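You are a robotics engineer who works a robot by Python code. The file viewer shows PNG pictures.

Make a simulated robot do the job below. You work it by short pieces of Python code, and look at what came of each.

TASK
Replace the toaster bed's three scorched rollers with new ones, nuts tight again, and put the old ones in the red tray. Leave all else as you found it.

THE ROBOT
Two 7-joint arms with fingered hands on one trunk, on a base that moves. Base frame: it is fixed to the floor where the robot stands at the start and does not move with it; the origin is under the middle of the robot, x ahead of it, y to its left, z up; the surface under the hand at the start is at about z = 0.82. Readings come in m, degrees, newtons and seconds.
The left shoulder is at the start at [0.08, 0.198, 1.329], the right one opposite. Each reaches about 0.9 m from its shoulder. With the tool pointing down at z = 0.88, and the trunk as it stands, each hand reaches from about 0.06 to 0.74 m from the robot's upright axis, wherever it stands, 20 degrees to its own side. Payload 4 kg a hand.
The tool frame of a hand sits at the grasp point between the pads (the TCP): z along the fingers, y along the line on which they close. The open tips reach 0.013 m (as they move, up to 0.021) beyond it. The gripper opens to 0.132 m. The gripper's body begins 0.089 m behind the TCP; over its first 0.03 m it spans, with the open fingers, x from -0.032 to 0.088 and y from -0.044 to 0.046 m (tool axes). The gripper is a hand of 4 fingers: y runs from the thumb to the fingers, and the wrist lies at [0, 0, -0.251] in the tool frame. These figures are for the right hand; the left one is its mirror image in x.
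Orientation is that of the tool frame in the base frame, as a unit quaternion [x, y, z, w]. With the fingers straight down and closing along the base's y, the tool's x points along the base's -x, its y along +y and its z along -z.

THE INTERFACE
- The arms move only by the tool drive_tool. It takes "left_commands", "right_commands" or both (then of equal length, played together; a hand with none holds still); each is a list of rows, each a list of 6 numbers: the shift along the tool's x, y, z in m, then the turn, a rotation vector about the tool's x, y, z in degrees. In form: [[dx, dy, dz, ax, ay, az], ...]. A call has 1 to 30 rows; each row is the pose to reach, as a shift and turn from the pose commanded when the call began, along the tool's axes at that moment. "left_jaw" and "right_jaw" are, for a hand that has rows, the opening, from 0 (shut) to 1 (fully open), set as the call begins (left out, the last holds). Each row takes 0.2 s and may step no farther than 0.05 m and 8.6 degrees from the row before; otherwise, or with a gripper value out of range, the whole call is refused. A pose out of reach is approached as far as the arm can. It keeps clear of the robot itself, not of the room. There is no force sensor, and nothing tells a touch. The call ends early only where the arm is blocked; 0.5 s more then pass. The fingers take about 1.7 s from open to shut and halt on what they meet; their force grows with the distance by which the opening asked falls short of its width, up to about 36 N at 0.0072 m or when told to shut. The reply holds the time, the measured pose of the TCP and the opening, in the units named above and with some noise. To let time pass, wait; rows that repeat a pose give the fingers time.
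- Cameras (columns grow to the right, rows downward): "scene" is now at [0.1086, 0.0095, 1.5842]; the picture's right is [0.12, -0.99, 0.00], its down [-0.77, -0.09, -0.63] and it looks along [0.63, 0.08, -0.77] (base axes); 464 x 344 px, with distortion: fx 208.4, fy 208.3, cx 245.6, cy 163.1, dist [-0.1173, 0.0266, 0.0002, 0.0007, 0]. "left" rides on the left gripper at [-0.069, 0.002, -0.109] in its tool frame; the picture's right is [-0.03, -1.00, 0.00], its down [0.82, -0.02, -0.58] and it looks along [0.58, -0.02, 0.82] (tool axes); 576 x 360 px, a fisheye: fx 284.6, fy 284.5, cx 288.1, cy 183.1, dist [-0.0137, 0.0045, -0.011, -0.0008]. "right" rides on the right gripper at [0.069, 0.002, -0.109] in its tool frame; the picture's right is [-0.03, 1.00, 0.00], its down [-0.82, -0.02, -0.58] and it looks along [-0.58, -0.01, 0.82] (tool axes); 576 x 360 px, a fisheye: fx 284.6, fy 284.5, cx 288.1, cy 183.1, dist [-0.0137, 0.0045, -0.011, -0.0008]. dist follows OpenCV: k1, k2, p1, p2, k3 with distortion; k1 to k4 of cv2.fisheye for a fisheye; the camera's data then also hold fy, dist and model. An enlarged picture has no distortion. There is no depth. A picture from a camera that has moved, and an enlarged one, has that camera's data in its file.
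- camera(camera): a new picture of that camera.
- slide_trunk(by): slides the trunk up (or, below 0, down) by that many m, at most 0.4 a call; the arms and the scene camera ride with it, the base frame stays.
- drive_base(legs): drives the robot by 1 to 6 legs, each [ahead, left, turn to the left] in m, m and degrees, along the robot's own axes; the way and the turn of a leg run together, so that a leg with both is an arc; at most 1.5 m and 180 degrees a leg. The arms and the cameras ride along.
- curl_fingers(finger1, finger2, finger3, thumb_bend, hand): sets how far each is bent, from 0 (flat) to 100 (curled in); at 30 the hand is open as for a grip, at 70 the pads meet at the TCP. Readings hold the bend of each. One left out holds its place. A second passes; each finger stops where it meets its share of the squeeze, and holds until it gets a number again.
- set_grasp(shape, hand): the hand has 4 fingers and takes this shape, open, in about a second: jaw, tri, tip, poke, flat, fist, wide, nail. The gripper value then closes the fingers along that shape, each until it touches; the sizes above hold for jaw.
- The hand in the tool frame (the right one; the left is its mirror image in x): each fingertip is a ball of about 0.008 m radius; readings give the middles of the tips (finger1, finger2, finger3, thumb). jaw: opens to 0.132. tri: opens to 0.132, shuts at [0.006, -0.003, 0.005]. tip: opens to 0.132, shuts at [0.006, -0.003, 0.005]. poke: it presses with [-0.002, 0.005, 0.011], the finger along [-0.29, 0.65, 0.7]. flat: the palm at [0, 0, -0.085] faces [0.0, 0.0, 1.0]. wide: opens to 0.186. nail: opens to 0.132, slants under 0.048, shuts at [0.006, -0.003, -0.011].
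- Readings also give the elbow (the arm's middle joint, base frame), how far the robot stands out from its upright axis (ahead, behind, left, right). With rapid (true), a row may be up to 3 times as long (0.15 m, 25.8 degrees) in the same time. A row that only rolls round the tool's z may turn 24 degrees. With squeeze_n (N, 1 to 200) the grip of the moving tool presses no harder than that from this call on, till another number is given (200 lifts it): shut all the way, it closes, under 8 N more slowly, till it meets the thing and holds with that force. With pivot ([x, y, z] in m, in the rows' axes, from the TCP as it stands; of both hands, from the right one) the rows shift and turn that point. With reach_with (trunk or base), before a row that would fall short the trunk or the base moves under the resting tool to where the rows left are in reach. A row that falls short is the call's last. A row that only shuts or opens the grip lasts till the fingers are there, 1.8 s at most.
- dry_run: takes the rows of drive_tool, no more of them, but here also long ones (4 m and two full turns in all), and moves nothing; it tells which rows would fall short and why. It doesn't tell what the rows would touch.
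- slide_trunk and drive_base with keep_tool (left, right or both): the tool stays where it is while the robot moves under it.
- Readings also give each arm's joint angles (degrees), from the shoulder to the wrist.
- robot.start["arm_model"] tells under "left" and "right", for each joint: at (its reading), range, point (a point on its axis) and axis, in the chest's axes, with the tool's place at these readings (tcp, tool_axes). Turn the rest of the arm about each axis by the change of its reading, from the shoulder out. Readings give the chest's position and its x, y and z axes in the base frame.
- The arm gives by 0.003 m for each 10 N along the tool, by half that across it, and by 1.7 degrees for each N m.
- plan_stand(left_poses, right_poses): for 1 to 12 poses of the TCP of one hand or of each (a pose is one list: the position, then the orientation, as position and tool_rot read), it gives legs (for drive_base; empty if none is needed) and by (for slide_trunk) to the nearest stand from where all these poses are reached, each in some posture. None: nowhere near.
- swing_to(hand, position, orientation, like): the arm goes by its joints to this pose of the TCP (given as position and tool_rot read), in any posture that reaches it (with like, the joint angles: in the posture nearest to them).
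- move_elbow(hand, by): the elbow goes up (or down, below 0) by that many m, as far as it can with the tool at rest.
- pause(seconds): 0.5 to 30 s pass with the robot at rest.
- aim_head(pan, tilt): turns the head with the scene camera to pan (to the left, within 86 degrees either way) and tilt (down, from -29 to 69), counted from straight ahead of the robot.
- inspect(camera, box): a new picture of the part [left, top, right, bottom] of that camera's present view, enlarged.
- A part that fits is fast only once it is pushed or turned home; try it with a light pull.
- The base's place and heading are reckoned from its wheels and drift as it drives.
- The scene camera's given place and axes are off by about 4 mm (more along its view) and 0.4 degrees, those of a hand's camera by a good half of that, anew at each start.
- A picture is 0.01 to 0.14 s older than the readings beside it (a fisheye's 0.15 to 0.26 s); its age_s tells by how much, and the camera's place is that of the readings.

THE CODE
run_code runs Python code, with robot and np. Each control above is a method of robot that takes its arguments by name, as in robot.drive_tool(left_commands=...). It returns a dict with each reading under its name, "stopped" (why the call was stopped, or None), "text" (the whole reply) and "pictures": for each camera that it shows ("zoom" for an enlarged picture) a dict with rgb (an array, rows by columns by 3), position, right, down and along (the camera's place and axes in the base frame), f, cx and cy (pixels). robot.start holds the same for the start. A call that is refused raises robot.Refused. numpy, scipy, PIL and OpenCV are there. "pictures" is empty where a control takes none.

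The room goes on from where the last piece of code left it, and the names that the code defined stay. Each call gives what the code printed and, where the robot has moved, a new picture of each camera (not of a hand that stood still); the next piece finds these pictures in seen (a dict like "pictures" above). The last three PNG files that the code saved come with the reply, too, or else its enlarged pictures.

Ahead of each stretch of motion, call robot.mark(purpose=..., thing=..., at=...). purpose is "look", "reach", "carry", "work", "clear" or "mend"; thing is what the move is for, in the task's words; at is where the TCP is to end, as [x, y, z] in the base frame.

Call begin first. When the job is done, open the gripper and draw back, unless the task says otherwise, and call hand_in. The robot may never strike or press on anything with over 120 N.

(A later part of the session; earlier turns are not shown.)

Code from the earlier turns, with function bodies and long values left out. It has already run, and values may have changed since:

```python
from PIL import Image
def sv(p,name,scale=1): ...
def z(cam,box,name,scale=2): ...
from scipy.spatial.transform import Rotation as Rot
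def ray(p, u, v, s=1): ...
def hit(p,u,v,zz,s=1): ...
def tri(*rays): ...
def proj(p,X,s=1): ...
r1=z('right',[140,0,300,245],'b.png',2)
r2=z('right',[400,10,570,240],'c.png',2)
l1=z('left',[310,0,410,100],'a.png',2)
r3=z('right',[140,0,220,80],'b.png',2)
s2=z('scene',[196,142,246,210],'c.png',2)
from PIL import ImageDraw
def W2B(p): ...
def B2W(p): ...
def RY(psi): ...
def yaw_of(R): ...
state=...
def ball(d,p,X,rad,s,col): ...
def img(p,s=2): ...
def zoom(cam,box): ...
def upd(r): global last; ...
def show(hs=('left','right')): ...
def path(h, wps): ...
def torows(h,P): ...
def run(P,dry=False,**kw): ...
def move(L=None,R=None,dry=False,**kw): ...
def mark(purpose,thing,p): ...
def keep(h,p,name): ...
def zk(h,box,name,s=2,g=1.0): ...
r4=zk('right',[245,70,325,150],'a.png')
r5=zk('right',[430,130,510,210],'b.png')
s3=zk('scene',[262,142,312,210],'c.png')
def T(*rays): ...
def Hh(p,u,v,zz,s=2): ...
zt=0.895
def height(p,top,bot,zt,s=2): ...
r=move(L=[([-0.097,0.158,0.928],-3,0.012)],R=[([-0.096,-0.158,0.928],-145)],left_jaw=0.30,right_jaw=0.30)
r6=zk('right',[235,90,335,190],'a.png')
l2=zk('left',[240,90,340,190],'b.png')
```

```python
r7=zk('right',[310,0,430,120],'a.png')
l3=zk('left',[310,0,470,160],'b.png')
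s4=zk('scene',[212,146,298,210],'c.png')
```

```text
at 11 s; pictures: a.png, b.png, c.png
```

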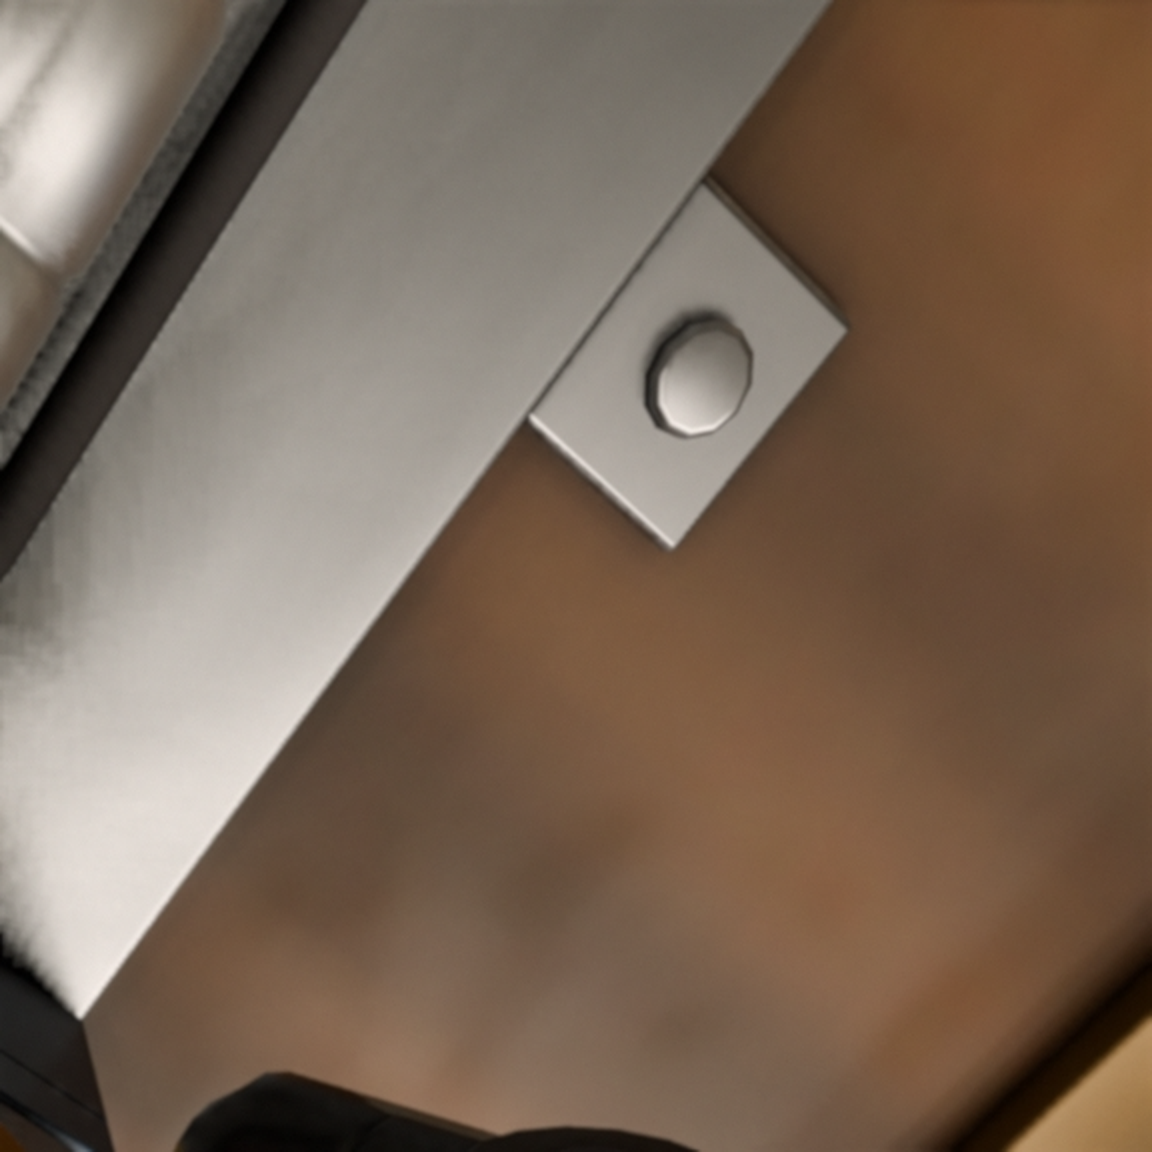

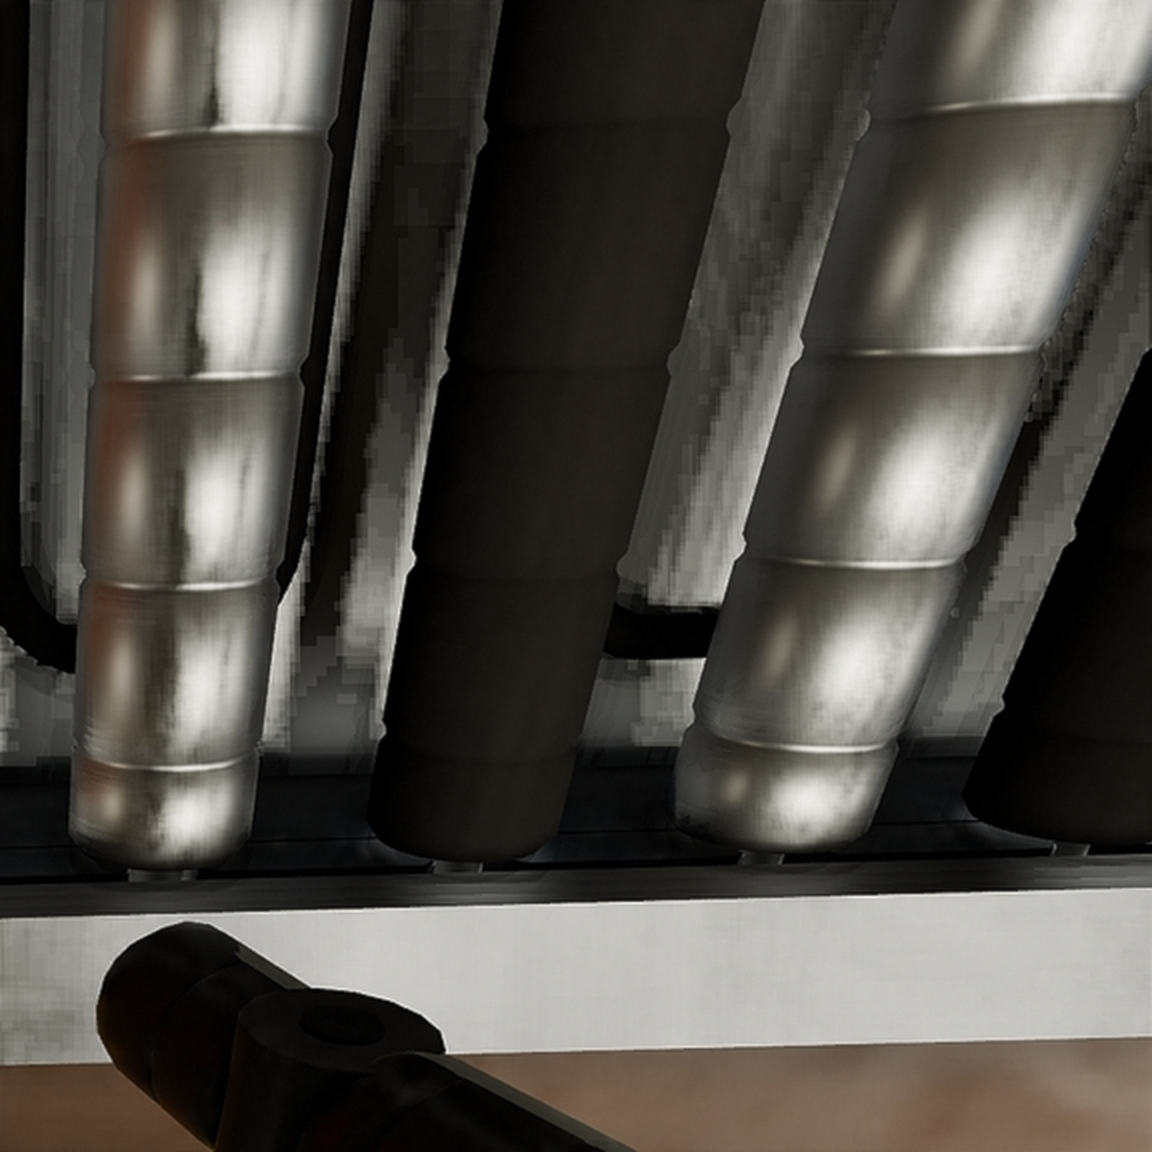

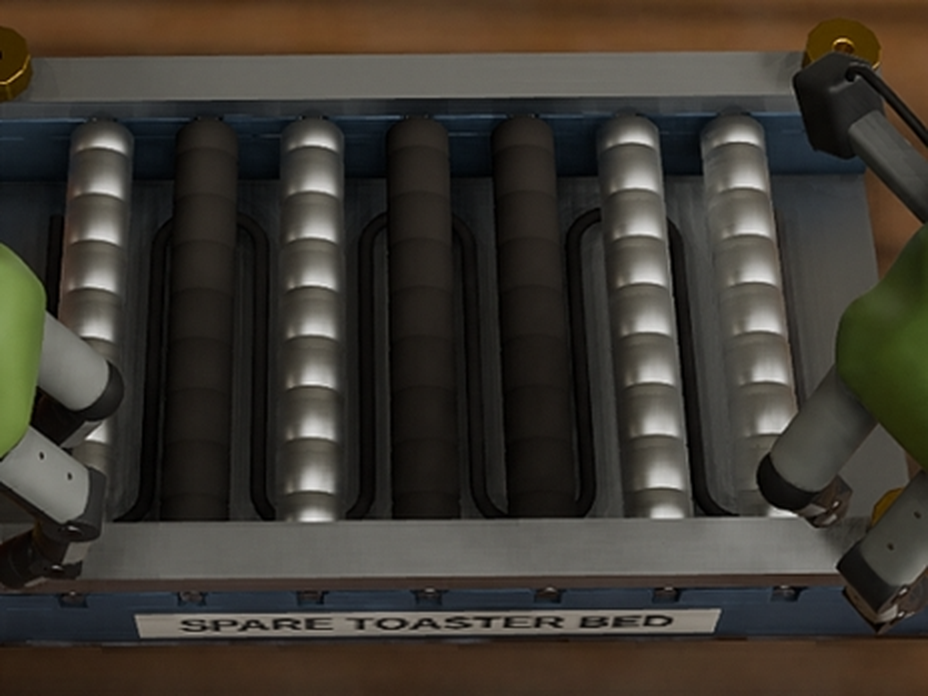

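```python
from scipy.optimize import least_squares
def camaxes(p): return np.c_[p['right'],p['down'],p['along']]
VERT={'r3':(r3,'R1','NR',[(433,252),(338,293),(292,388),(303,513),(366,627),(460,703),(560,730),(650,697),(697,611),(695,494),(643,374),(545,284)]),
'r4':(r4,'R2','NR',[(508,368),(376,436),(298,553),(296,693),(362,810),(480,886),(621,892),(745,834),(827,724),(839,587),(777,460),(656,380)]),
'r6':(r6,'R3','NR',[(617,330),(470,355),(363,448),(322,574),(358,700),(455,793),(584,830),(719,807),(828,727),(877,607),(853,476),(760,372)]),
'l1':(l1,'L1','NL',[(507,561),(420,589),(348,656),(314,746),(326,835),(377,898),(453,921),(535,902),(606,840),(643,750),(638,659),(588,592)]),
'l2':(l2,'L2','NL',[(490,332),(351,371),(256,471),(230,598),(277,716),(381,799),(513,828),(642,794),(737,707),(775,583),(739,455),(635,364)])}
PTS=[(r1,'R1','FR',(615,1061)),(r1,'R1','tR',(490,623)),(r2,'R1','NL',(809,657)),(r2,'R1','tL',(597,852)),(r5,'R2','FR',(601,758)),(r7,'R3','tR',(702,377)),
(s2,'S','FL',(365,87)),(s2,'S','NL',(322,540)),(s2,'S','tL',(293,391)),(s3,'S','NR',(561,531)),(s3,'S','FR',(495,81)),(s3,'S','tR',(571,381)),
(r6,'R3','bNR',(925,145)),(r7,'R3','bNR',(81,1019)),(l1,'L1','bNL',(175,517)),(r1,'R1','bFR',(598,882)),(s3,'S','bFR',(515,203)),(s2,'S','bFL',(341,209)),
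(r6,'R3','uNR',(987,386)),(l2,'L2','uNL',(156,200)),(r1,'R1','uFR',(565,968)),(s3,'S','uFR',(535,142)),(s2,'S','uFL',(325,148))]
G0=dict(bx=0,by=0,bt=0,a=0.095,b=0.158,zt=0.893,rho=0.014,pNR=0.,pNL=0.,ty=0.185,tz=0.825,wi=0.083,wl=0.175,zf=0.823,zw=0.868)
def bed(g,p): 
    c,s=np.cos(g['bt']),np.sin(g['bt']);return W2B([g['bx']+c*p[0]-s*p[1],g['by']+s*p[0]+c*p[1],p[2]])
SG={'NR':(-1,-1),'NL':(-1,1),'FR':(1,-1),'FL':(1,1)}
def feat(g,n):
    if n in SG: return bed(g,[SG[n][0]*g['a'],SG[n][1]*g['b'],g['zt']])
    if n[0]=='t': return bed(g,[0,(1 if n[1]=='L' else -1)*g['ty'],g['tz']])
    if n[0] in 'bu': return bed(g,[SG[n[1:]][0]*g['wi'],SG[n[1:]][1]*g['wl'],g['zf'] if n[0]=='b' else g['zw']])
def corr(p,m,v=np.zeros(6)):
    q=dict(p);A=camaxes(p)
    q['position']=np.array(p['position'])+A@m[:3]+v[:3]
    A2=Rot.from_rotvec(v[3:]).as_matrix()@A@Rot.from_rotvec(m[3:]).as_matrix()
    q['right'],q['down'],q['along']=A2.T;return q
def solveBA(G0,VERT,PTS,extra=None):
    keys=list(G0);vn=sorted({v[1] for v in VERT.values()}|{p[1] for p in PTS})
    def unpack(x):
        g=dict(zip(keys,x[:len(keys)]));k=len(keys)
        M={c:x[k+6*i:k+6*i+6] for i,c in enumerate('RLS')};k+=18
        V={n:x[k+6*i:k+6*i+6] for i,n in enumerate(vn)};return g,M,V
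    def res(x):
        g,M,V=unpack(x);r=[]
        for p,v,n,uv in VERT.values():
            q=corr(p,M[v[0]],V[v]);c=feat(g,n)
            P=np.array([proj(q,c+g['rho']*np.array([np.cos(t),np.sin(t),0]),2) for t in g['p'+n]+np.arange(12)*np.pi/6])
            for u in uv:
                d=P-np.array(u);r+=list(d[np.argmin((d**2).sum(1))]/2.5)
        for p,v,n,uv in PTS: r+=list((proj(corr(p,M[v[0]],V[v]),feat(g,n),2)-np.array(uv))/(2 if len(n)==2 else 3))
        for c in 'RL': r+=list(M[c][:3]/0.0015)+list(M[c][3:]/0.003)
        r+=list(M['S'][:3]/0.005)+list(M['S'][3:]/0.006)
        for n in vn: r+=list(V[n][:3]/0.0008)+list(V[n][3:]/0.002)
        if extra: r+=extra(g,M,V)
        return np.array(r)
    x0=np.r_[[G0[k] for k in keys],np.zeros(18+6*len(vn))]
    s=least_squares(res,x0,x_scale=0.001,loss='soft_l1');g,M,V=unpack(s.x)
    cov=np.linalg.inv(s.jac.T@s.jac);sd=np.sqrt(np.diag(cov))
    print('cost',s.cost,len(s.fun));print({k:(round(float(g[k]),4),round(float(sd[i]),4)) for i,k in enumerate(keys)})
    for c in M: print(c,M[c][:3]*1000,np.degrees(M[c][3:]))
    for c in V: print(c,V[c][:3]*1000,np.degrees(V[c][3:]))
    return g,M,V,s
for nm,p,n,uv in (('NR',r6,'NR',VERT['r6'][3]),('NL',l2,'NL',VERT['l2'][3])):
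    X=np.array([hit(p,u,v,0.893,2) for u,v in uv]);c=X.mean(0);a=np.arctan2(*(X-c)[:,1::-1].T);G0['p'+n]=np.angle(np.exp(12j*a).mean())/12
    print(B2W(c))
g,M,V,s=solveBA(G0,VERT,PTS)
print(np.round(s.fun[120:120+2*len(PTS)].reshape(-1,2),1).tolist())
for n in SG: print(n,B2W(feat(g,n)))
q=corr(r6,M['R'],V['R3']);print(height(q,(617,330),(617,236),g['zt']),height(q,(760,372),(755,278),g['zt']))
q=corr(l2,M['L'],V['L2']);print(height(q,(490,332),(494,244),g['zt']))
```

```text
[-0.1003 -0.1558  0.893 ]
[-0.0996  0.1596  0.893 ]
cost 29.68193905117294 220
{'bx': (-0.002, 0.0009), 'by': (0.0019, 0.0008), 'bt': (0.0017, 0.0033), 'a': (0.0946, 0.0006), 'b': (0.1573, 0.0008), 'zt': (0.8962, 0.0019), 'rho': (0.0137, 0.0001), 'pNR': (-0.2169, 0.0037), 'pNL': (-0.2207, 0.0042), 'ty': (0.1894, 0.001), 'tz': (0.8224, 0.0023), 'wi': (0.0836, 0.0006), 'wl': (0.1765, 0.0009), 'zf': (0.8259, 0.0024), 'zw': (0.8681, 0.0022)}
R [ 1.5128 -1.9326 -0.3538] [-0.0152  0.1516 -0.0654]
L [ 0.0693 -0.307  -1.8314] [ 0.2108 -0.0316  0.0003]
S [1.1645 5.9305 2.7229] [-0.3425 -0.0659  0.0721]
L1 [0.6275 0.1661 0.3968] [ 0.0355 -0.073  -0.0346]
L2 [-0.2656 -0.2318 -0.1399] [-0.0368  0.003   0.0255]
R1 [-0.3375 -0.2229  0.937 ] [ 0.0455 -0.023  -0.0024]
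R2 [ 0.5465  0.6717 -0.2772] [0.0516 0.0397 0.5393]
R3 [-0.357  -0.232  -0.5633] [-0.0279  0.0418 -0.0679]
S [-0.0561 -0.0168 -0.1045] [ 0.0162  0.0245 -0.0028]
[[0.2, 1.0], [1.2, 0.1], [-0.0, 0.3], [0.6, 1.1], [0.0, -0.7], [0.0, 0.2], [0.4, -0.1], [-0.0, 0.2], [-0.4, -0.1], [0.3, -0.2], [0.1, -0.0], [-0.1, 0.5], [0.0, -0.1], [0.1, 0.2], [-0.9, -0.5], [0.6, 0.0], [-0.5, -1.2], [0.2, -0.9], [0.0, 2.1], [1.0, -0.5], [-0.6, -0.6], [-0.5, 0.6], [0.2, 0.9]]
NR [-0.0963 -0.1555  0.8962]
NL [-0.0968  0.159   0.8962]
FR [ 0.0928 -0.1552  0.8962]
FL [0.0923 0.1594 0.8962]
(np.float64(0.012268517817726865), np.float64(2.1107241412556578e-05)) (np.float64(0.011927520714056006), np.float64(0.00011769097624621395))
(np.float64(0.011959044055744661), np.float64(6.0346462248935035e-06))
at 11 s; pictures: none, as the robot has not moved
```

```python
mark('reach','near nuts',[-0.0963,-0.1555,0.895])
r=robot.move_elbow(hand='right',by=0.045);upd(r);show(['right'])
r=move(L=[([-0.0972,0.1593,0.8945],-12,0.012)],R=[([-0.096,-0.1562,0.8945],-143,0.012)],left_jaw=0.2,right_jaw=0.2);show();print([l for l in r['text'].split('\n') if 'allow' in l or 'elbow' in l])
r8=zk('right',[222,105,352,235],'a.png',g=0.7)
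l4=zk('left',[222,105,352,235],'b.png',g=0.7)
```

```text
t 11.1 stopped None trunk [-0.738, 0.102]
right pos [-0.0972 -0.1561  0.9287] err mm [-1.2  1.9  0.7] yaw -144.8 (cmd -145.0) tilt [-0.1  -0.05] w 0.0412 q [-3.4, -36.1, 66.0, 88.4, 104.7, 165.0, 162.5] bend [58.0, 58.0, 58.0, 57.0]
   tips [[0.0175, 0.028, 0.0047], [-0.0177, 0.0279, 0.0049], [-0.0181, -0.0282, 0.0046], [0.0177, -0.0275, 0.0053]]
t 12.2 stopped None trunk [-0.741, 0.099]
left pos [-0.0978  0.157   0.896 ] err mm [-0.6 -2.3  1.5] yaw -11.7 (cmd -12.0) tilt [-0.12  0.11] w 0.0246 q [-11.9, -43.5, 75.2, 77.0, 126.3, 139.5, -143.0] bend [62.0, 63.0, 63.0, 62.0]
   tips [[-0.0177, 0.0219, 0.0063], [0.0181, 0.0201, 0.0048], [0.0175, -0.0201, 0.0051], [-0.0192, -0.0204, 0.0046]]
right pos [-0.0978 -0.1555  0.894 ] err mm [-1.8  0.7 -0.5] yaw -142.8 (cmd -143.0) tilt [ 0.15 -0.06] w 0.0241 q [-3.6, -29.7, 51.2, 95.2, 110.7, 158.5, 166.8] bend [65.0, 65.0, 65.0, 63.0]
   tips [[0.018, 0.0177, 0.0042], [-0.0182, 0.0165, 0.004], [-0.0179, -0.0173, 0.0047], [0.0173, -0.017, 0.0042]]
['left_elbow: [0.4149, 0.4941, 1.0895]', 'right_elbow: [0.3332, 0.1087, 1.0412]', "left joints allow a turn about the tool's z of: [40.0, -330.0]", "right joints allow a turn about the tool's z of: [10.0, -360.0]"]
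at 12 s; pictures: scene, right, left, a.png, b.png
```

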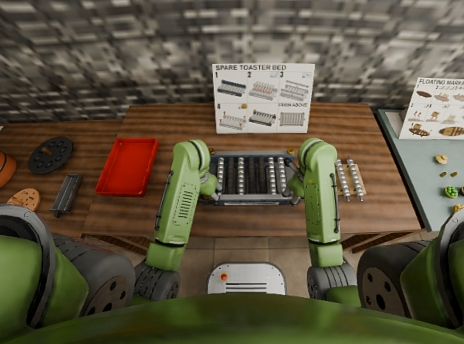

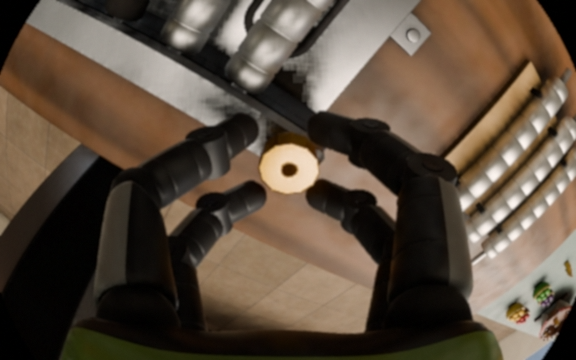

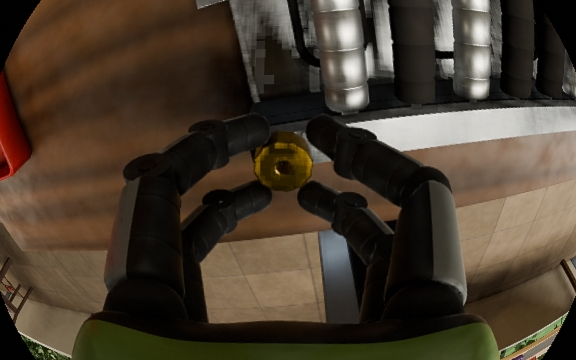

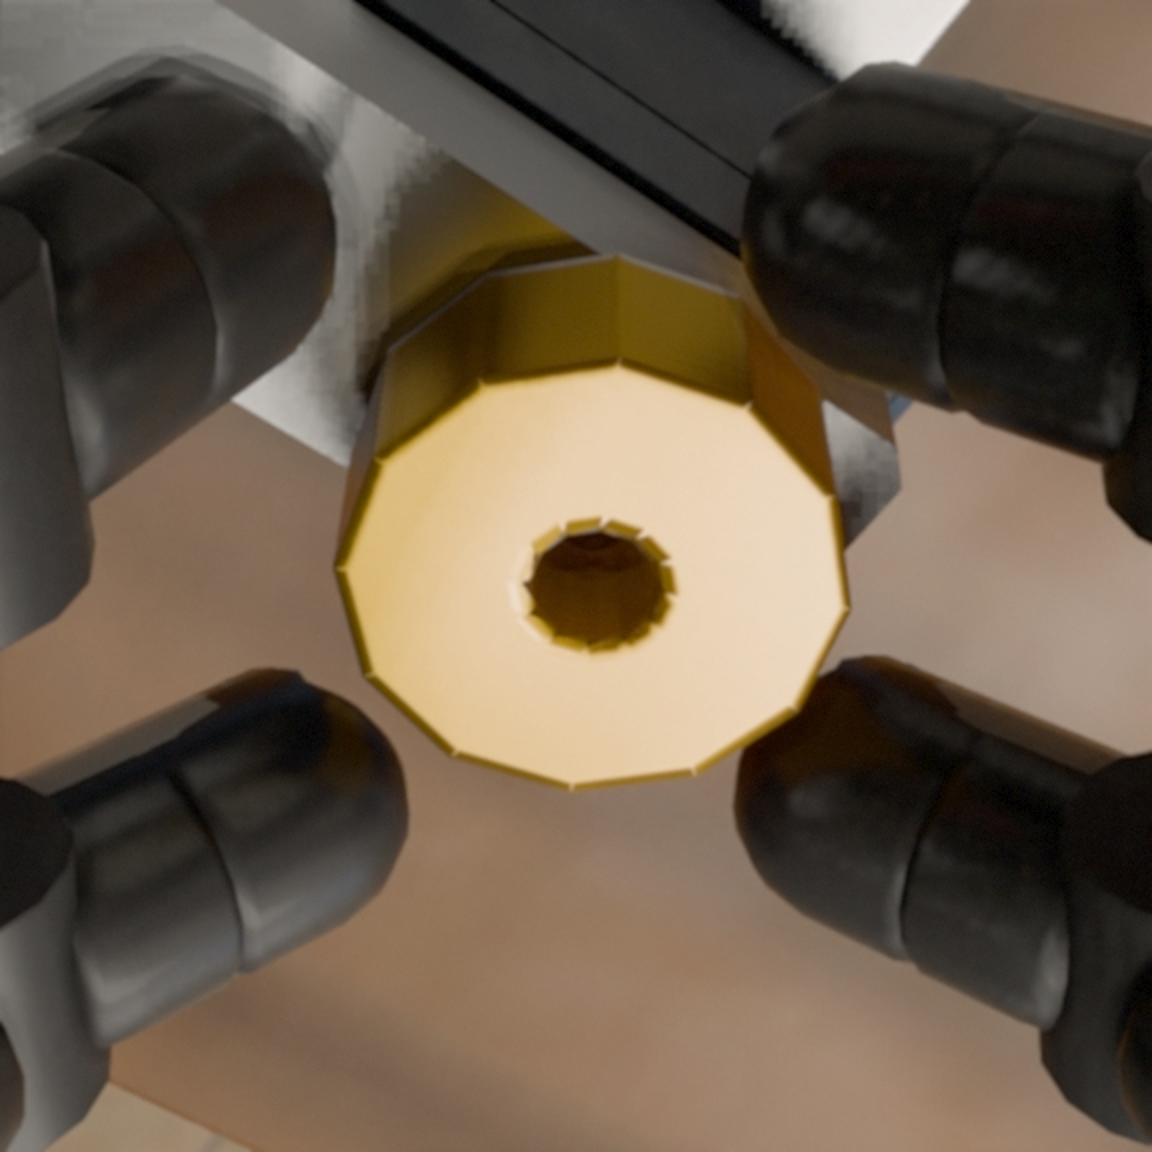

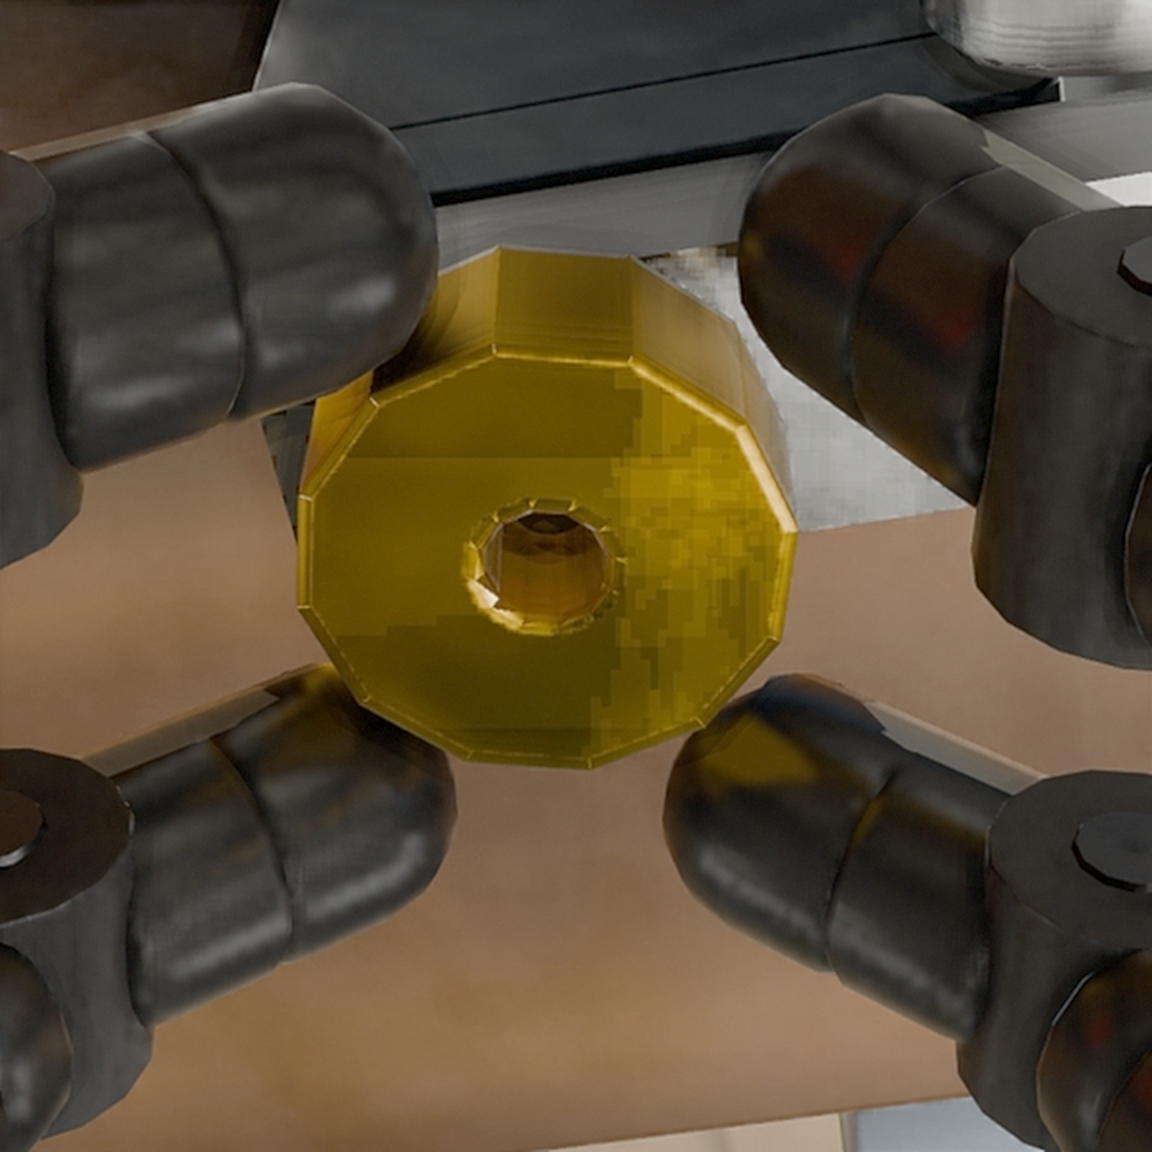

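```python
r=robot.pause(seconds=0.5);upd(r);show()
r8=zk('right',[222,105,352,235],'a.png',g=0.7)
l4=zk('left',[222,105,352,235],'b.png',g=0.7)
for h,p,n in (('right',r8,'a.png'),('left',l4,'b.png')):
    im=Image.open(n);d=ImageDraw.Draw(im);q=corr(p,M[h[0].upper()])
    for t in state[h]['tips']: ball(d,q,state[h]['pos']+state[h]['R'].apply(t),0.008,2,(0,255,0))
    im.resize((800,800)).save(n)
    print(state[h]['R'].inv().apply(p['position']-state[h]['pos']))
```

```text
t 12.7 stopped None trunk [-0.741, 0.099]
left pos [-0.1     0.1586  0.8964] err mm [-2.8 -0.7  1.9] yaw -11.7 (cmd -12.0) tilt [-0.12  0.11] w 0.0251 q [-11.9, -43.6, 75.1, 77.1, 126.4, 139.4, -143.0] bend [62.0, 62.0, 62.0, 63.0]
   tips [[-0.0179, 0.0208, 0.0048], [0.0175, 0.0211, 0.0052], [0.018, -0.0204, 0.0053], [-0.0192, -0.0204, 0.0046]]
right pos [-0.0983 -0.1553  0.8955] err mm [-2.3  0.9  1. ] yaw -143.0 (cmd -143.0) tilt [0.1  0.05] w 0.0251 q [-3.5, -29.8, 51.4, 95.2, 110.7, 158.6, 166.7] bend [62.0, 62.0, 62.0, 63.0]
   tips [[0.018, 0.0209, 0.0057], [-0.0173, 0.0199, 0.0052], [-0.0171, -0.0214, 0.0055], [0.0174, -0.0205, 0.0054]]
[ 0.0685  0.0015 -0.1091]
[-0.0698  0.0024 -0.1082]
at 13 s; pictures: scene, a.png, b.png
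```

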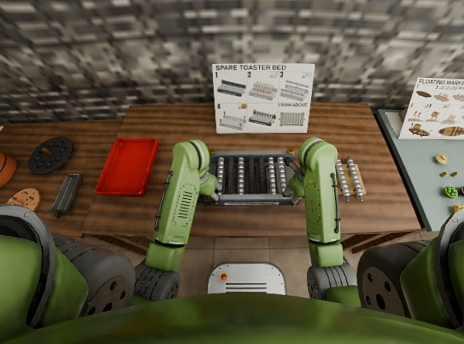

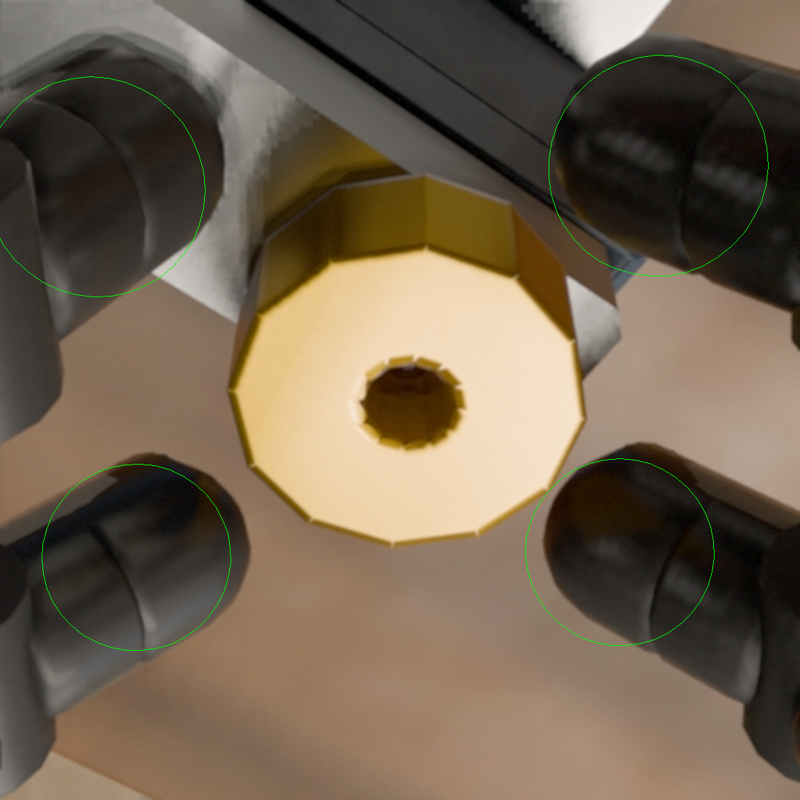

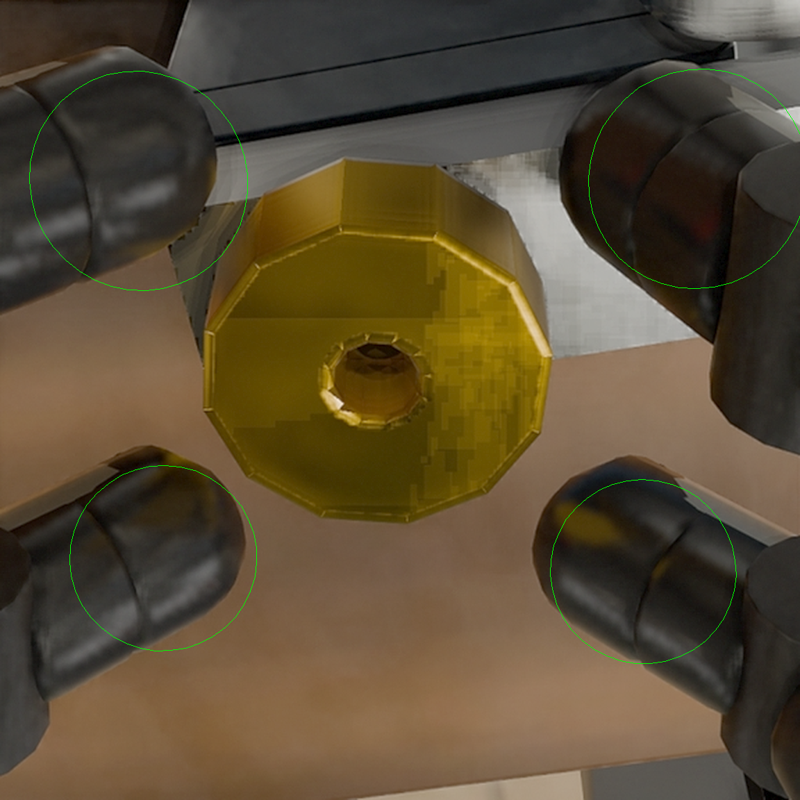

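```python
# camera mounts in the tool frame
MOUNT={}
def toolcam(p,h,c=None):
    m=MOUNT[h];q=dict(p);q['position']=m['t'];q['right'],q['down'],q['along']=m['A'].T;return q
for h,ps,t in (('right',(r1,r4,r6,r8),[0.069,0.002,-0.109]),('left',(l1,l2,l4),[-0.069,0.002,-0.109])):
    A=Rot.from_matrix([p['tR'].inv().as_matrix()@camaxes(p) for p in ps]).mean().as_matrix()
    MOUNT[h]=dict(t=np.array(t),A=A);print(h,A.T)
k=1152/800
TIPUV={'right':[(665,148),(638,540),(156,547),(114,160)],'left':[(106,160),(153,545),(625,555),(671,172)]}
NUTUV={'right':[(426,246),(331,260),(258,316),(229,392),(250,466),(310,522),(392,546),(479,535),(552,490),(586,420),(575,341),(519,274)],
'left':[(341,226),(256,262),(205,331),(204,409),(247,477),(321,517),(409,522),(488,494),(542,432),(552,357),(516,281),(438,231)]}
def fitnut(q,uv,rho=0.0137,s=2):
    X=np.array([hit(q,u,v,0.0,s) for u,v in uv]);c=X.mean(0);a=np.arctan2(*(X-c)[:,1::-1].T);ph=np.angle(np.exp(12j*a).mean())/12
    def f(x):
        P=np.array([proj(q,x[:3]+rho*np.array([np.cos(t),np.sin(t),0]),s) for t in x[3]+np.arange(12)*np.pi/6])
        return np.concatenate([(P-u)[np.argmin(((P-u)**2).sum(1))] for u in np.array(uv)])
    o=least_squares(f,np.r_[c,ph],x_scale=0.001);return o.x[:3],np.degrees(o.x[3]),np.sqrt((o.fun**2).mean())
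for h,p in (('right',r8),('left',l4)):
    q=toolcam(p,h);sx=1 if h=='right' else -1
    X=np.array([hit(q,u*k,v*k,0.005,2) for u,v in TIPUV[h]]);print(h,'tips',X*1000,X.mean(0)*1000)
    c,ph,e=fitnut(q,np.array(NUTUV[h])*k);print('nut',c*1000,ph,e)
    print('BA corr in tool',MOUNT[h]['A']@M[h[0].upper()][:3]*1000)
```

```text
right [[-0.0247  0.9997 -0.0007]
 [-0.8172 -0.0206 -0.5759]
 [-0.5758 -0.0137  0.8175]]
left [[-0.0251 -0.9997 -0.0009]
 [ 0.8164 -0.02   -0.5771]
 [ 0.5769 -0.0153  0.8166]]
right tips [[ 18.1816  19.6667   5.    ]
 [-17.7283  19.6601   5.    ]
 [-17.4398 -21.5844   5.    ]
 [ 18.2471 -20.6969   5.    ]] [ 0.3151 -0.7386  5.    ]
nut [ 0.1155  0.5047 -0.8556] 6.794154640378175 1.288902275593058
BA corr in tool [1.7458 1.557  0.8228]
left tips [[-16.9639  22.7034   5.    ]
 [ 18.5615  21.4762   5.    ]
 [ 18.6536 -19.0725   5.    ]
 [-17.0381 -18.8864   5.    ]] [0.8033 1.5552 5.    ]
nut [-0.7403  2.5369  0.952 ] -11.695352674930437 1.0688307346351464
BA corr in tool [-1.309  -0.0352 -1.3185]
at 13 s; pictures: none, as the robot has not moved
```

```python
MOUNT['right']['t']=np.array([0.0687,0.0027,-0.109]);MOUNT['left']['t']=np.array([-0.0698,0.0005,-0.109])
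N={'NR':np.array([-0.0952,-0.1572,0.8945]),'NL':np.array([-0.0955,0.160,0.893])}
mark('work','near nuts',N['NR'])
r=move(L=[(N['NL'],-20),(None,None),(None,None),(None,None)],R=[(N['NR'],-143)],left_jaw=0,right_jaw=0,squeeze_n=25);show()
def nz(g=0.7,sz=800):
    out={}
    for h,n in (('right','a.png'),('left','b.png')):
        out[h]=zk(h,[222,105,352,235],n,s=sz/576,g=g)
    return out
Z1=nz()
```

```text
t 14.0 stopped None trunk [-0.741, 0.099]
left pos [-0.0974  0.1601  0.8953] err mm [-1.9  0.1  2.3] yaw -20.1 (cmd -20.0) tilt [ 0.1  -0.24] w 0.007 q [-11.4, -44.0, 76.1, 75.8, 127.9, 137.9, -150.7] bend [69.0, 71.0, 71.0, 67.0]
   tips [[-0.0182, 0.0109, 0.0057], [0.018, 0.0075, 0.0039], [0.0178, -0.0065, 0.0049], [-0.0175, -0.0096, 0.0034]]
right pos [-0.0961 -0.1574  0.8971] err mm [-0.9 -0.2  2.6] yaw -142.9 (cmd -143.0) tilt [ 0.2  -0.16] w 0.0029 q [-3.4, -29.8, 51.6, 95.1, 110.6, 158.6, 166.5] bend [69.0, 68.0, 72.0, 69.0]
   tips [[0.0177, 0.0098, 0.005], [-0.0185, 0.0122, 0.0056], [-0.0178, -0.0036, 0.0038], [0.0188, -0.0087, 0.0047]]
at 14 s; pictures: scene, right, left, a.png, b.png
```

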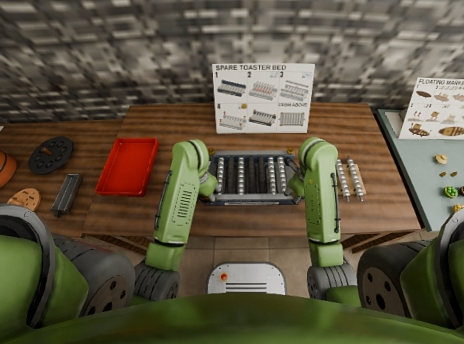

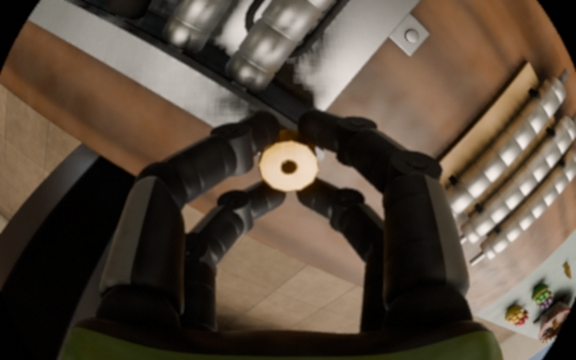

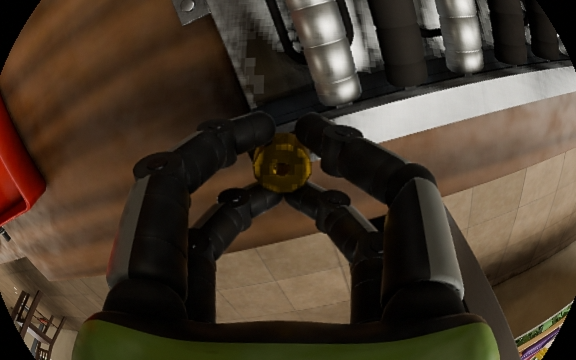

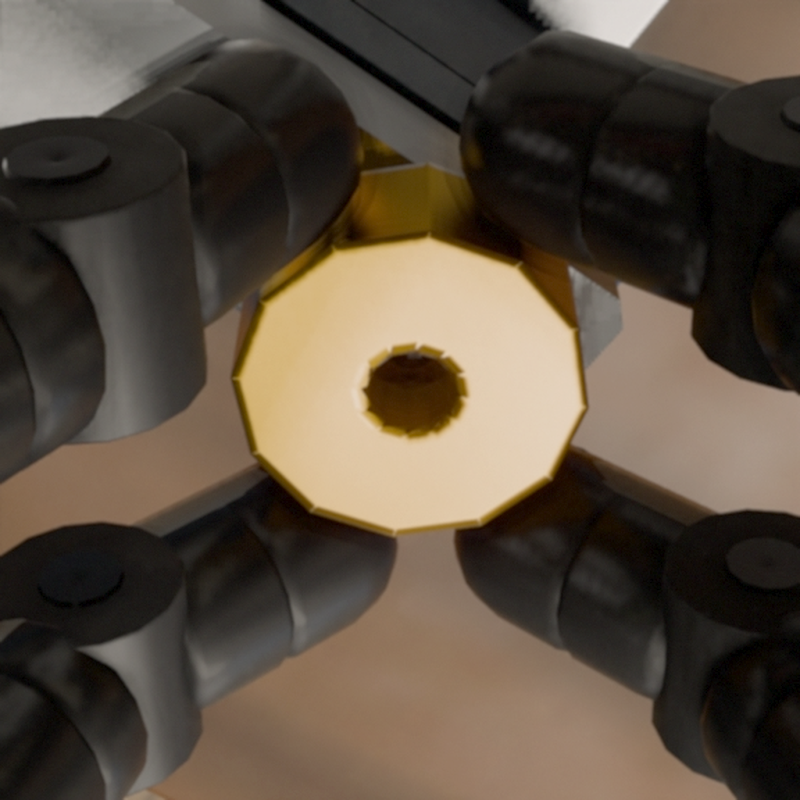

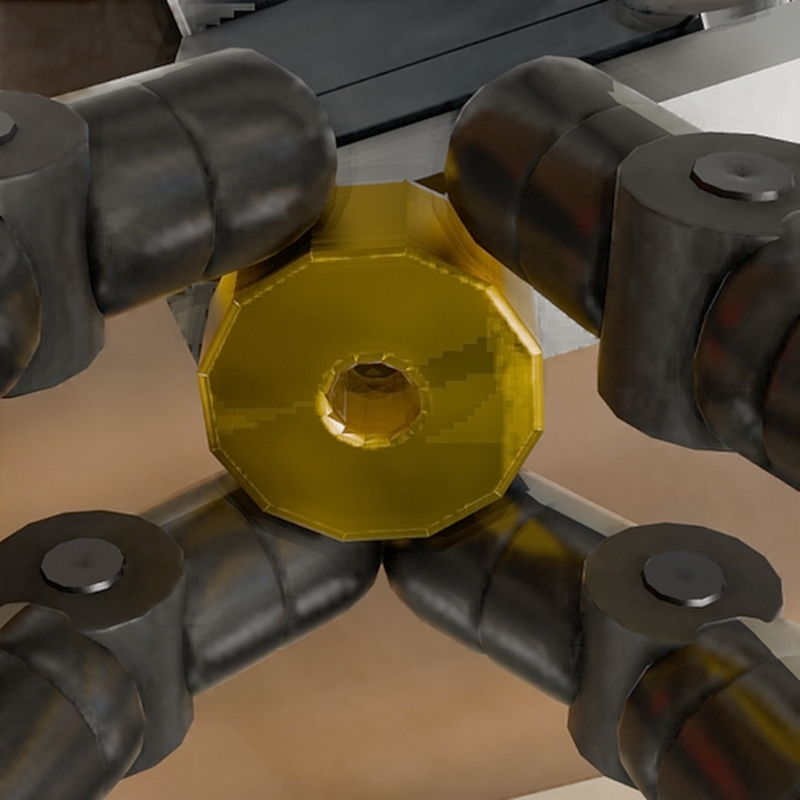

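```python
mark('work','near nuts',N['NR'])
r=move(L=[(None,-20+105,0.04,15)],R=[(None,-143+105,0.04,15)]);show()
Z2=nz()
```

```text
t 16.2 stopped None trunk [-0.741, 0.099]
left pos [-0.0978  0.1606  0.8949] err mm [-2.3  0.6  1.9] yaw 84.6 (cmd 85.0) tilt [-0.14 -0.33] w 0.0 q [-11.3, -31.5, 54.9, 91.1, 116.5, 152.5, -57.6] bend [75.0, 69.0, 73.0, 69.0]
   tips [[-0.0175, -0.0018, 0.0007], [0.018, 0.009, 0.0059], [0.0182, -0.0012, 0.0033], [-0.0194, -0.0082, 0.0048]]
right pos [-0.0947 -0.1568  0.8958] err mm [0.5 0.4 1.3] yaw -38.1 (cmd -38.0) tilt [0.25 0.06] w 0.0 q [-3.5, -41.3, 70.6, 80.1, 125.8, 140.3, 76.9] bend [71.0, 71.0, 74.0, 75.0]
   tips [[0.018, 0.0056, 0.0041], [-0.0176, 0.0061, 0.004], [-0.0181, 0.0002, 0.0013], [0.0204, 0.0005, 0.0007]]
at 16 s; pictures: scene, right, left, a.png, b.png
```

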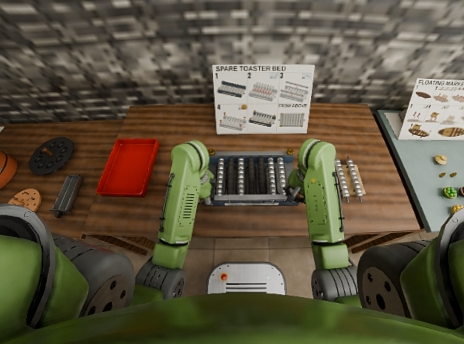

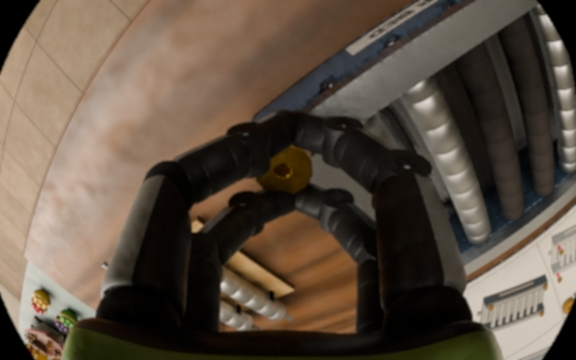

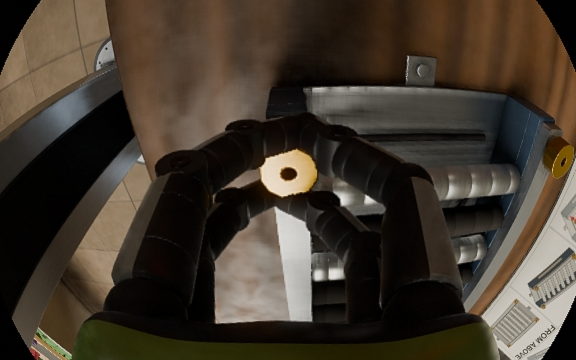

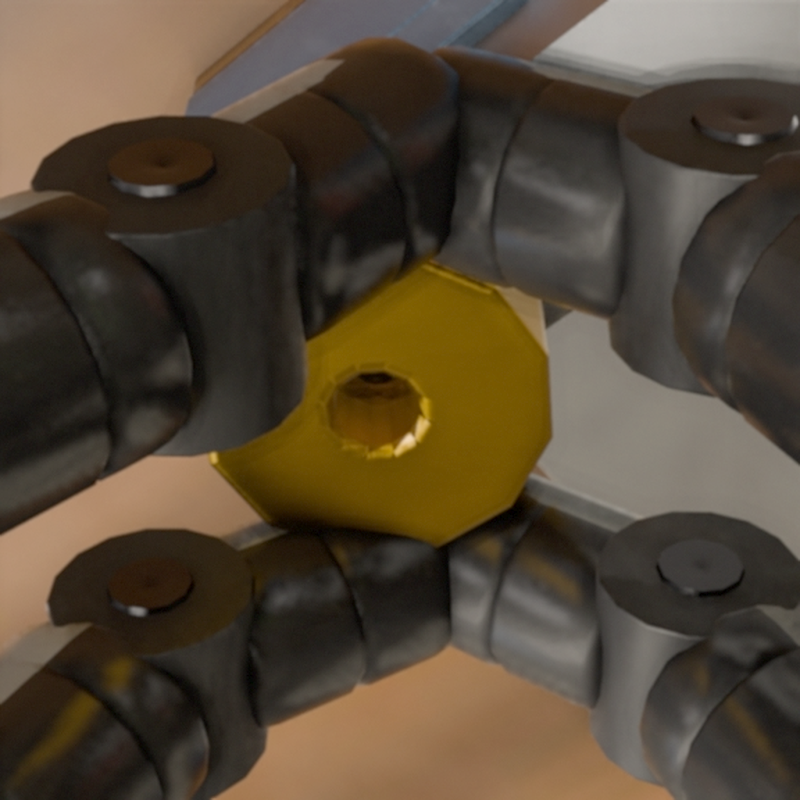

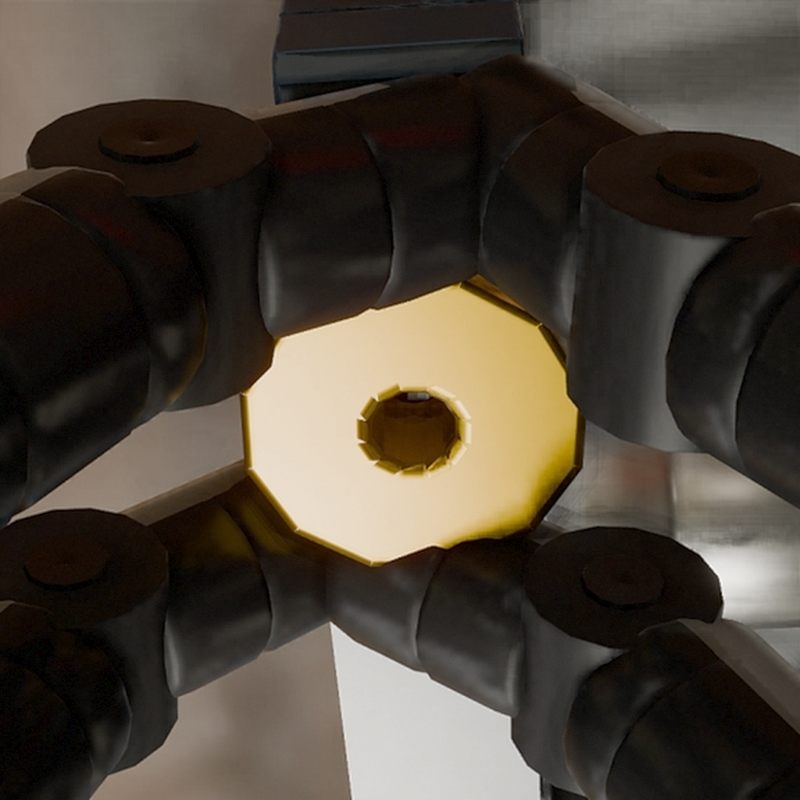

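```python
def nutW(p,h,uv,k=1152/800):
    q=toolcam(p,h);c,ph,e=fitnut(q,np.array(uv)*k)
    # phase in W (CCW from above), tool x axis yaw = psi+180, tool angles run CW
    psi=yaw_of(p['tR']);phW=(psi+180-ph)%30
    print(h,'nut in tool mm',np.round(c*1000,1),'phaseW %.1f'%phW,'rms %.1f'%e,'W(read)',B2W(p['tp']+p['tR'].apply(c)),'W(cmd)',B2W(p['cp']+p['cR'].apply(c)))
    return c,phW
nutW(r8,'right',NUTUV['right']);nutW(l4,'left',NUTUV['left'])
nutW(Z1['right'],'right',[(429,234),(233,379),(253,455),(312,511),(395,534),(481,525),(554,480),(588,407),(578,329),(521,263)])
nutW(Z1['left'],'left',[(405,251),(311,256),(234,302),(198,374),(210,451),(263,510),(341,539),(427,538),(501,497),(543,429),(541,352),(490,284)])
nutW(Z2['right'],'right',[(428,262),(495,290),(548,353),(553,432),(514,503),(441,546),(270,523),(210,458)])
nutW(Z2['left'],'left',[(463,282),(540,324),(583,466),(374,567),(296,533),(246,471),(241,394)])
```

```text
right nut in tool mm [-0.2  1.2 -0.9] phaseW 0.2 rms 1.3 W(read) [-0.0978 -0.1564  0.8964] W(cmd) [-0.0954 -0.1573  0.8954]
left nut in tool mm [-1.5  1.   1. ] phaseW 30.0 rms 1.1 W(read) [-0.0983  0.1594  0.8954] W(cmd) [-0.0955  0.16    0.8935]
right nut in tool mm [-3.4  3.1  2.5] phaseW 14.7 rms 28.7 W(read) [-0.097  -0.1619  0.8946] W(cmd) [-0.0961 -0.1617  0.892 ]
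left nut in tool mm [0.6 1.4 1.4] phaseW 0.3 rms 1.8 W(read) [-0.0976  0.1616  0.8939] W(cmd) [-0.0956  0.1615  0.8916]
right nut in tool mm [-5.6  1.2  4.5] phaseW 25.3 rms 28.2 W(read) [-0.0895 -0.1593  0.8914] W(cmd) [-0.09   -0.1597  0.89  ]
left nut in tool mm [ 2.2 -2.  -0.2] phaseW 11.7 rms 2.0 W(read) [-0.096   0.1582  0.8951] W(cmd) [-0.0937  0.1577  0.8932]
at 16 s; pictures: none, as the robot has not moved
```

```python
def fitnut(q,uv,rho=0.0137,s=2,z0=0.0):
    X=np.array([hit(q,u,v,z0,s) for u,v in uv])
    A=np.c_[2*X[:,:2],np.ones(len(X))];sol=np.linalg.lstsq(A,(X[:,:2]**2).sum(1),rcond=None)[0];c=np.r_[sol[:2],z0]
    rr=np.sqrt(sol[2]+sol[0]**2+sol[1]**2);o_=np.array(q['position'])
    a=np.arctan2(*(X-c)[:,1::-1].T);ph=np.angle(np.exp(12j*a).mean())/12
    c=o_+(c-o_)*rho/rr
    def f(x):
        P=np.array([proj(q,x[:3]+rho*np.array([np.cos(t),np.sin(t),0]),s) for t in x[3]+np.arange(12)*np.pi/6])
        return np.concatenate([(P-u)[np.argmin(((P-u)**2).sum(1))] for u in np.array(uv)])
    o=least_squares(f,np.r_[c,ph],x_scale=0.001);return o.x[:3],np.degrees(o.x[3]),np.sqrt((o.fun**2).mean())
nutW(Z1['right'],'right',[(429,234),(233,379),(253,455),(312,511),(395,534),(481,525),(554,480),(588,407),(578,329),(521,263)])
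nutW(Z2['right'],'right',[(428,262),(495,290),(548,353),(553,432),(514,503),(441,546),(270,523),(210,458)])
nutW(Z2['right'],'right',[(548,353),(553,432),(514,503),(441,546),(270,523),(210,458)])
s5=zk('scene',[195,165,315,210],'c.png')
```

```text
right nut in tool mm [ 0.5  1.4 -0.2] phaseW 0.3 rms 1.3 W(read) [-0.0949 -0.1583  0.8973] W(cmd) [-0.094  -0.1581  0.8947]
right nut in tool mm [-0.8 -1.  -0.5] phaseW 10.0 rms 7.8 W(read) [-0.0947 -0.158   0.8963] W(cmd) [-0.0951 -0.1585  0.895 ]
right nut in tool mm [ 0.7 -1.2 -2.7] phaseW 11.3 rms 2.5 W(read) [-0.0961 -0.1573  0.8985] W(cmd) [-0.0965 -0.1577  0.8972]
at 16 s; pictures: c.png
```

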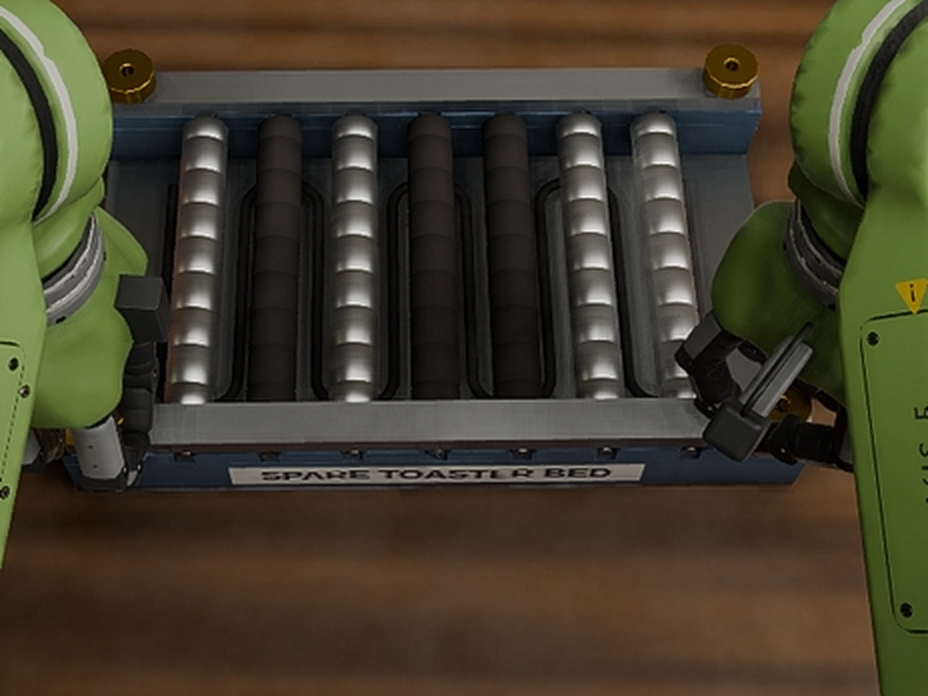

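```python
N={'NR':np.array([-0.0955,-0.1577,0.8945]),'NL':np.array([-0.0950,0.1595,0.893])}
mark('work','near nuts',N['NR'])
r=move(L=[(None,None)],R=[(None,None)],left_jaw=0.02,right_jaw=0.02);show()
Z3=nz()
```

```text
t 16.9 stopped None trunk [-0.741, 0.099]
left pos [-0.097   0.1605  0.895 ] err mm [-1.5  0.5  2. ] yaw 84.8 (cmd 85.0) tilt [ 0.01 -0.16] w 0.0019 q [-11.4, -31.4, 54.8, 91.2, 116.3, 152.5, -57.1] bend [72.0, 69.0, 72.0, 69.0]
   tips [[-0.0181, 0.0039, 0.0031], [0.0178, 0.0098, 0.0053], [0.0177, -0.0054, 0.0035], [-0.0194, -0.0082, 0.0048]]
right pos [-0.095  -0.1552  0.8965] err mm [0.2 2.  2. ] yaw -38.1 (cmd -38.0) tilt [0.36 0.04] w 0.0013 q [-3.5, -41.4, 70.8, 80.1, 125.7, 140.4, 76.8] bend [70.0, 70.0, 73.0, 71.0]
   tips [[0.0182, 0.0079, 0.0041], [-0.0171, 0.008, 0.0045], [-0.0182, -0.0031, 0.0031], [0.0201, -0.005, 0.0043]]
at 17 s; pictures: scene, right, a.png, b.png
```

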